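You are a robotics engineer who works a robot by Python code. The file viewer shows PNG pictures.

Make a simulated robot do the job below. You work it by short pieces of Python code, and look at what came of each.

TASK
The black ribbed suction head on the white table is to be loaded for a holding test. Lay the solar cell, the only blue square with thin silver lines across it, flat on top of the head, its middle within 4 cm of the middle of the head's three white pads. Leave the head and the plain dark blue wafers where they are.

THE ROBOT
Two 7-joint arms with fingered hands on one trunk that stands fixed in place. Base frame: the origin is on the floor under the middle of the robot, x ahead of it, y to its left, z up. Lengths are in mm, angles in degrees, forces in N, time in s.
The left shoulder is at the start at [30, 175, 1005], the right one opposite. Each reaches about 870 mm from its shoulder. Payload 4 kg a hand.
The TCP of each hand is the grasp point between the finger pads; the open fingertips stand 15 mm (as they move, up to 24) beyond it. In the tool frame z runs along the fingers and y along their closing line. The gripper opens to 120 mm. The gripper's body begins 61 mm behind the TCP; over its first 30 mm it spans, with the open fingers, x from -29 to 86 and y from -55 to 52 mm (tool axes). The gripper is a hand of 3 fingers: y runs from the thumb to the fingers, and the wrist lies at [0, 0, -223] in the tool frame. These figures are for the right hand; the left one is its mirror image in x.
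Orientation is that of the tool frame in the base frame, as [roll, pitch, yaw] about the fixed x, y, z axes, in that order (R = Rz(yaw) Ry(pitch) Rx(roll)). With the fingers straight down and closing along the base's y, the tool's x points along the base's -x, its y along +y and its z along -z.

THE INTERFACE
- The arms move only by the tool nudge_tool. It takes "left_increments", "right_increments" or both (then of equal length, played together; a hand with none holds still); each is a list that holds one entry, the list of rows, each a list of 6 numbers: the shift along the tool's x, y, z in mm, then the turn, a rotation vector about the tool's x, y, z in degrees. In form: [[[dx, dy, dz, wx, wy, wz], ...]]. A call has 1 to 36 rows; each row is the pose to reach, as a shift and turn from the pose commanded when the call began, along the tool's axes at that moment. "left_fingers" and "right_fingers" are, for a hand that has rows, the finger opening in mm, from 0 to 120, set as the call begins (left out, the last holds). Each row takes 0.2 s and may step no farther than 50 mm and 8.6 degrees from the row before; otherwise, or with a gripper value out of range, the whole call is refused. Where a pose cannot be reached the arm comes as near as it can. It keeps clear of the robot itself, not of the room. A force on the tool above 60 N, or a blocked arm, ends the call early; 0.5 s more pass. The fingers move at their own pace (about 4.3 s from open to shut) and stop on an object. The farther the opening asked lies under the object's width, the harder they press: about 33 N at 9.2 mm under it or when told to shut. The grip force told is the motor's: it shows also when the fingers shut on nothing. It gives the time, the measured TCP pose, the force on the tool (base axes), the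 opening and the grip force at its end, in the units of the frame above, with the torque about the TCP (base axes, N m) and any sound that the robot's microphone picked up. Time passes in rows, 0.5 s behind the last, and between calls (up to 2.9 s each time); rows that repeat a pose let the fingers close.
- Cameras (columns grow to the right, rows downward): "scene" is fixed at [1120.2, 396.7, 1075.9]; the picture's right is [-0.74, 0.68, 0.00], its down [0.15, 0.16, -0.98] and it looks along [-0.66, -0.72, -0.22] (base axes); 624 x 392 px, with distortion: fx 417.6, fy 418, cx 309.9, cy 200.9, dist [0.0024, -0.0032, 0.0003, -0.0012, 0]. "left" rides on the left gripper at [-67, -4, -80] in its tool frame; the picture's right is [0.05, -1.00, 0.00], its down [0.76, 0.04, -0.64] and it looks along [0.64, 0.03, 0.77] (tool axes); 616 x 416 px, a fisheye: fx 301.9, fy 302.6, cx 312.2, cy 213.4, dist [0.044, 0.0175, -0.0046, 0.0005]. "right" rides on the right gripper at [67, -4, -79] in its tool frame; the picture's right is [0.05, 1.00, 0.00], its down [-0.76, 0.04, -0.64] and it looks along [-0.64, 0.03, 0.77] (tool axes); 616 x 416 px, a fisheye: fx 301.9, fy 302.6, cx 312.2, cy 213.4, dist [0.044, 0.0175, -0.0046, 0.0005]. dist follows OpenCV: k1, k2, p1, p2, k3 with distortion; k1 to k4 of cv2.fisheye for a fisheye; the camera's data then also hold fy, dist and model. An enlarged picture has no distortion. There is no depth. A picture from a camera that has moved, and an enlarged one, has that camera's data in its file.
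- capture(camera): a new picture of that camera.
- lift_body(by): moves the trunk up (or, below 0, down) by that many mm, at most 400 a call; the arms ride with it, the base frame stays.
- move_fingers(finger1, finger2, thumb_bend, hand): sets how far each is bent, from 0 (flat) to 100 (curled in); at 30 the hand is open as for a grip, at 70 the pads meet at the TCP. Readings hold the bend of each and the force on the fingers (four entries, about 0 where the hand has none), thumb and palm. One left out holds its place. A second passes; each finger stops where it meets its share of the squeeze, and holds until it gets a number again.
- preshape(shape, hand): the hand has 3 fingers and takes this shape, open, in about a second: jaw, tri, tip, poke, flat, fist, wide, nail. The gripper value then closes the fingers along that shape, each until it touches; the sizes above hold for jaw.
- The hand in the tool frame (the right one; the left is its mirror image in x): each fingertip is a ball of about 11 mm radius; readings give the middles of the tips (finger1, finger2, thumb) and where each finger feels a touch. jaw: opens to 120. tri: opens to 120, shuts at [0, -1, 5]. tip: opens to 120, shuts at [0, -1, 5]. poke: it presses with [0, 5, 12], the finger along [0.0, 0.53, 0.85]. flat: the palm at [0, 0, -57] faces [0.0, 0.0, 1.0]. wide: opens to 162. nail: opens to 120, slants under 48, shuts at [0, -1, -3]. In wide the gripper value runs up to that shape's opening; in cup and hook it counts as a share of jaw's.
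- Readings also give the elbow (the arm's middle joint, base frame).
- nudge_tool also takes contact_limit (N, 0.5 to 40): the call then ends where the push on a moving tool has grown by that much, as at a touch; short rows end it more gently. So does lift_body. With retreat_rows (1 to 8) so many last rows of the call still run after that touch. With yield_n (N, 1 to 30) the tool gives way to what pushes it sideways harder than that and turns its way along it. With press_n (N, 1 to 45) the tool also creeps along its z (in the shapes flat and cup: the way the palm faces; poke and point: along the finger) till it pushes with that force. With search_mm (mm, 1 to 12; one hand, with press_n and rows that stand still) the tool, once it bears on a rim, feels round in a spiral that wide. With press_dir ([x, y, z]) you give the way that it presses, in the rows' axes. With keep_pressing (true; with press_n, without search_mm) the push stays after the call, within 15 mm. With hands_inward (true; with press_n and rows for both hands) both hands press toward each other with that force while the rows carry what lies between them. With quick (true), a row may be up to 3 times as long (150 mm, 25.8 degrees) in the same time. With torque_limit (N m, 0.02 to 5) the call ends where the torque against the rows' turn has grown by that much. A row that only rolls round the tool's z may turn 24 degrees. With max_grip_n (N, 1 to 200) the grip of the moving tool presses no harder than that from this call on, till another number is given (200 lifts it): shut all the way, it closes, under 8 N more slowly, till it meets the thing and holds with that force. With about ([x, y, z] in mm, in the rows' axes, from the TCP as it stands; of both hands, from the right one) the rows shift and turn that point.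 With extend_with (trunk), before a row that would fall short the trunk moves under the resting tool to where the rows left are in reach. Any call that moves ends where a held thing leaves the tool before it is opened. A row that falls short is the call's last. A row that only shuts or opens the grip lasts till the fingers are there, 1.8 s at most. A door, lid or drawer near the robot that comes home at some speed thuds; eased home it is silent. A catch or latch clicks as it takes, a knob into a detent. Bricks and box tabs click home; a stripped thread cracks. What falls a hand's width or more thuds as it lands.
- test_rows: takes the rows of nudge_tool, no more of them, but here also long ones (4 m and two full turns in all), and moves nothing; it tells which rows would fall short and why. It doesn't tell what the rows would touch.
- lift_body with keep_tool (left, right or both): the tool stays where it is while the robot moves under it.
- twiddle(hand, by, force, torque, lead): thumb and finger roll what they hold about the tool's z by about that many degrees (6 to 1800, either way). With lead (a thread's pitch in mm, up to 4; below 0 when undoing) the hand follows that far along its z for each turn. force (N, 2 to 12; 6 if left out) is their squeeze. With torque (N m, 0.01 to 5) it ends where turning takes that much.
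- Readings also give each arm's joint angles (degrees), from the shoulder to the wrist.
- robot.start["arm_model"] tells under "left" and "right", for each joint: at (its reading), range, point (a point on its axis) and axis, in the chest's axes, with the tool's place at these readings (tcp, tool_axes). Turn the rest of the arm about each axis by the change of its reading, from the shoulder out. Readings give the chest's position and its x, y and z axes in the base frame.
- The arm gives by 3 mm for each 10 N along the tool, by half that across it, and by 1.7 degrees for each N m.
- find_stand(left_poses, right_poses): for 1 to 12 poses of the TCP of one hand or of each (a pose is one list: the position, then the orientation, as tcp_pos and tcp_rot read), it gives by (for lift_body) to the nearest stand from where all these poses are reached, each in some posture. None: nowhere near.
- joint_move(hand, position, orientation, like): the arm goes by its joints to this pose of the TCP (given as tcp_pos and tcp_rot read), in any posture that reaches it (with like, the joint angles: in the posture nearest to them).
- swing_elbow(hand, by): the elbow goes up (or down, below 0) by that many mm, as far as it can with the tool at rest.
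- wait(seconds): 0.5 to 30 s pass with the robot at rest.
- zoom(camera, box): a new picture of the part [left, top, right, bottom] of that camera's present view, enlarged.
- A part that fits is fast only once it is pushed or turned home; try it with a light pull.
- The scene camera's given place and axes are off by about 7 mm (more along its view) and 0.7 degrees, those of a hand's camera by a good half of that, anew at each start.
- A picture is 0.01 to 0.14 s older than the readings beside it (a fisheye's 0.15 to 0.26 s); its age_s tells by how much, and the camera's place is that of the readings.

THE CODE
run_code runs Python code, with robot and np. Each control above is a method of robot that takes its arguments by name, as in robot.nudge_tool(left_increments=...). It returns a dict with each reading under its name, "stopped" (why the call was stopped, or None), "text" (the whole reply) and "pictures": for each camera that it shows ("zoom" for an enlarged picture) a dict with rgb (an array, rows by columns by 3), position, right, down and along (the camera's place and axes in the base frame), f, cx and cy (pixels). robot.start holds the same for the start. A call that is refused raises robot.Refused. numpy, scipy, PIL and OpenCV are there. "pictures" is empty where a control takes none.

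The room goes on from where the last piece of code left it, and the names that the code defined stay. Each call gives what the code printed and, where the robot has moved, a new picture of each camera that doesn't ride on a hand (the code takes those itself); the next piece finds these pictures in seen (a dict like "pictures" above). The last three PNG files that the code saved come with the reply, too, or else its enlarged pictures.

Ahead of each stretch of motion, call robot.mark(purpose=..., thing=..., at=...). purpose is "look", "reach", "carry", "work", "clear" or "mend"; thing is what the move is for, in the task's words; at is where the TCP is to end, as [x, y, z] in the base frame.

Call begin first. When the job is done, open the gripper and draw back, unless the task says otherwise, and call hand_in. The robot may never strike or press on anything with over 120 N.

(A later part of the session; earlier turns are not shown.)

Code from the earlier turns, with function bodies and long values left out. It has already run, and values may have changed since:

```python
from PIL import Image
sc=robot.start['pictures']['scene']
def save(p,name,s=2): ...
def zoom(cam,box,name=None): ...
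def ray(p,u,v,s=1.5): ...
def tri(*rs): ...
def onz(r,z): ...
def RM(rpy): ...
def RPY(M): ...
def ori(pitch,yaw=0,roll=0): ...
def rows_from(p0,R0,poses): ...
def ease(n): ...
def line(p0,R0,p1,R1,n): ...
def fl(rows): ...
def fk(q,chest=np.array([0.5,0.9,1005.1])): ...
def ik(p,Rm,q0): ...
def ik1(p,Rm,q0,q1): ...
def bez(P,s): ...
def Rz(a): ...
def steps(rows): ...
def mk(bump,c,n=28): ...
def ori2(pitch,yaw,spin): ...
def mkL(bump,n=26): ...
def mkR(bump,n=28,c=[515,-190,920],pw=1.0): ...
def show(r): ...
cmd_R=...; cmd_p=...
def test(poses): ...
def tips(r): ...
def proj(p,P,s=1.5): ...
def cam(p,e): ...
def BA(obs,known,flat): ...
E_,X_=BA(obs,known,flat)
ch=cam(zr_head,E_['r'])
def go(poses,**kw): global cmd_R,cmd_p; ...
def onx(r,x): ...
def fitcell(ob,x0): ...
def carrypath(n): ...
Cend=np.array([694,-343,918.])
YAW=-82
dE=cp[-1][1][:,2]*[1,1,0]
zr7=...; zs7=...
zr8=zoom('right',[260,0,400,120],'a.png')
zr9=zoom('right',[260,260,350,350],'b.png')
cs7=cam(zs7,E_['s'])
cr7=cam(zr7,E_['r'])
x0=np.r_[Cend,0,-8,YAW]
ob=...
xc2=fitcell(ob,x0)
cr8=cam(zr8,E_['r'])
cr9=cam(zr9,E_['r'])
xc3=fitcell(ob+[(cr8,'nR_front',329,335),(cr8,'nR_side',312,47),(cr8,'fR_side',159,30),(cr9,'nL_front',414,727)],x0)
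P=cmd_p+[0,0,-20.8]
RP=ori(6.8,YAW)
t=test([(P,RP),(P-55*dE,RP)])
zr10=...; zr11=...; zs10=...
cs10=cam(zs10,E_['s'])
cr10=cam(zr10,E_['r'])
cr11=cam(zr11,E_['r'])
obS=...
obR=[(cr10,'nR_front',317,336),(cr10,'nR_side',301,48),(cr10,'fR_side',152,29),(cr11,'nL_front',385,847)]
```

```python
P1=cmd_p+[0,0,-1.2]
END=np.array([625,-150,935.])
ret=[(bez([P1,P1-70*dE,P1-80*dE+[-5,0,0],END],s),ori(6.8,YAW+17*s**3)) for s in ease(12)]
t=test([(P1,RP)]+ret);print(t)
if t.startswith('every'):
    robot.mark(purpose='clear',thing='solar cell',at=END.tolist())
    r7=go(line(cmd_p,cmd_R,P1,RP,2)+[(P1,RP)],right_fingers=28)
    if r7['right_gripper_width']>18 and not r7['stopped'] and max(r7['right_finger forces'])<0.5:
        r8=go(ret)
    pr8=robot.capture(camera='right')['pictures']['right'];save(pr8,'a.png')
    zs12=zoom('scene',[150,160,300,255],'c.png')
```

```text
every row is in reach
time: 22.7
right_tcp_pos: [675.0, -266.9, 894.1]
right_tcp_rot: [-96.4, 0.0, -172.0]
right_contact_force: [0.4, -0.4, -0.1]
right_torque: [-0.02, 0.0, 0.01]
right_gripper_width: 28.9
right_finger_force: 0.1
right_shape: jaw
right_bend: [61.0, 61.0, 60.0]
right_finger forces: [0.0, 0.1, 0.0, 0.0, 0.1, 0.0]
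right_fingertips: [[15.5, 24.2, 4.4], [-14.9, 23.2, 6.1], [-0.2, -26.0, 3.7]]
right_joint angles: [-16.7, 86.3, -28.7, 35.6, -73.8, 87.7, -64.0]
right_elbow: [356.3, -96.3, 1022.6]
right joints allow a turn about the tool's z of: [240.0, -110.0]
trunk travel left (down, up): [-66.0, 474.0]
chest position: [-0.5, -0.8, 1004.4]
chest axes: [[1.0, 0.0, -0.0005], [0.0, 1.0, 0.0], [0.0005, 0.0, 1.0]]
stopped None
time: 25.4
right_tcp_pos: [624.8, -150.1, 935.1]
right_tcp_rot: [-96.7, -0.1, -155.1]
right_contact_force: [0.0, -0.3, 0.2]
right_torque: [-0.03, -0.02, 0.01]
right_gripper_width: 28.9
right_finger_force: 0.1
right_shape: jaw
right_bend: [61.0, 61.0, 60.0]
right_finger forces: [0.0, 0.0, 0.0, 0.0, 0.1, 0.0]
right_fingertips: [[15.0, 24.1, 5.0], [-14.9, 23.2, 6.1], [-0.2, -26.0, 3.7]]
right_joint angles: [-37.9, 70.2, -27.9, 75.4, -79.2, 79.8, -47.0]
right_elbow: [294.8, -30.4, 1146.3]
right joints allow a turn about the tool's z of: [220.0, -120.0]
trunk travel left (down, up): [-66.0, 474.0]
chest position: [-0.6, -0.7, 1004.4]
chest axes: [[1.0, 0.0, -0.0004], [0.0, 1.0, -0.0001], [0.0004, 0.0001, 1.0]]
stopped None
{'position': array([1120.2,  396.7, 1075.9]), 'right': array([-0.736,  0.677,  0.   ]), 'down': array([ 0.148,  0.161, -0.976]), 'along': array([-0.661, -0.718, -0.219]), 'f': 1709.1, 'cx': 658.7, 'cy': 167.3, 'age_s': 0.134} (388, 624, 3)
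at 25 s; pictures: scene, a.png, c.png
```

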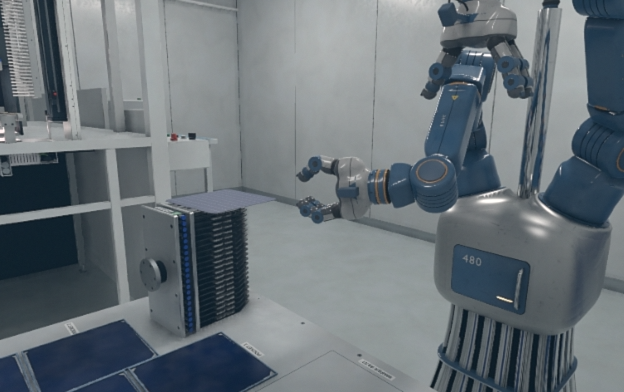

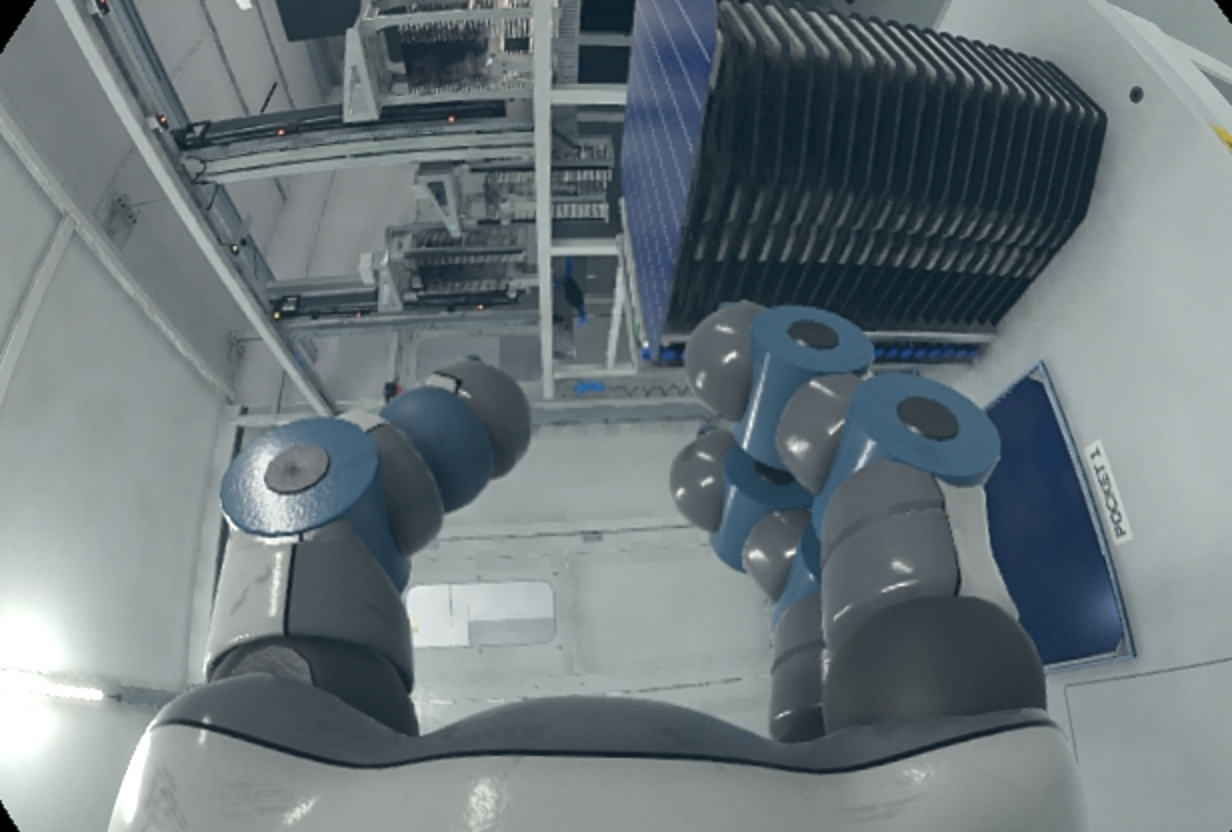

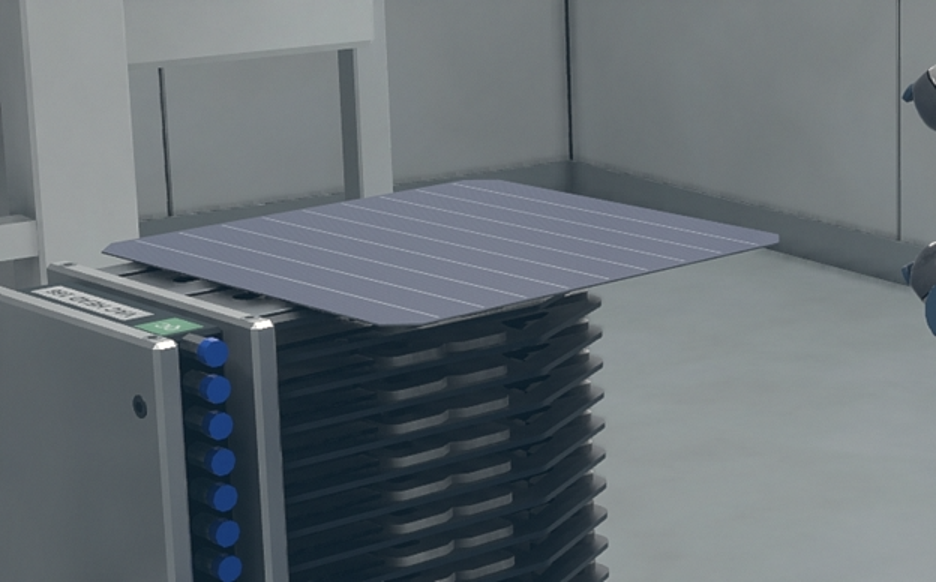

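```python
c12=cam(zs12,E_['s'])
xf=fitcell([(c12,'fL_side',102,251),(c12,'fL_back',112,241),(c12,'fR_back',464,179),(c12,'fR_side',499,179),(c12,'nL_side',381,324),(c12,'nL_front',428,324),(c12,'nR_front',778,240),(c12,'nR_side',778,233)],x0)
pc=np.mean([[655.1,-355.3],[727.6,-387.6],[719,-307.9]],axis=0)
print(xf,'offset',np.linalg.norm(xf[:2]-pc))
print('head bolts expected at',[np.round(proj(c12,X_[n])) for n in ('boltL','boltR','bolt2L')])
now=robot.capture(camera='scene')['pictures']['scene']
Image.fromarray(np.hstack([sc['rgb'][180:,:320],now['rgb'][180:,:320]]).astype(np.uint8)).resize((1280,424)).save('a.png')
```

```text
res [ 0.9 -0.2  0.3  1.4 -0.6 -0.5 -1.2 -0.9  0.8 -0.2 -1.9 -0.9  1.   1.2
  0.6  0.1]
[ 692.784 -340.39   894.951   -0.121    0.007  -82.225] offset 12.574611918790511
head bolts expected at [array([253., 318.]), array([ 68., 264.]), array([156., 338.])]
at 25 s; pictures: a.png
```

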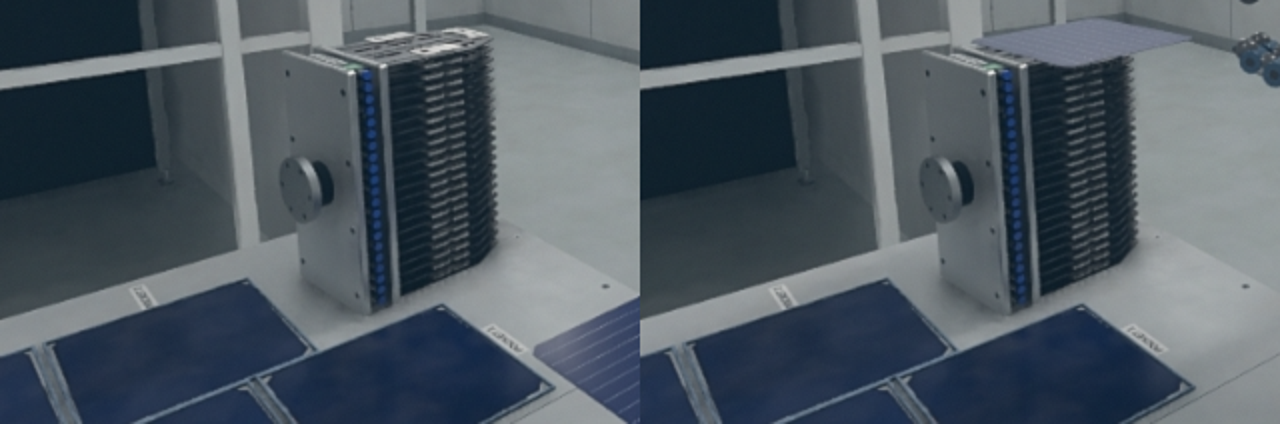

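Request:
hand_in()

```text
Handed in.
```

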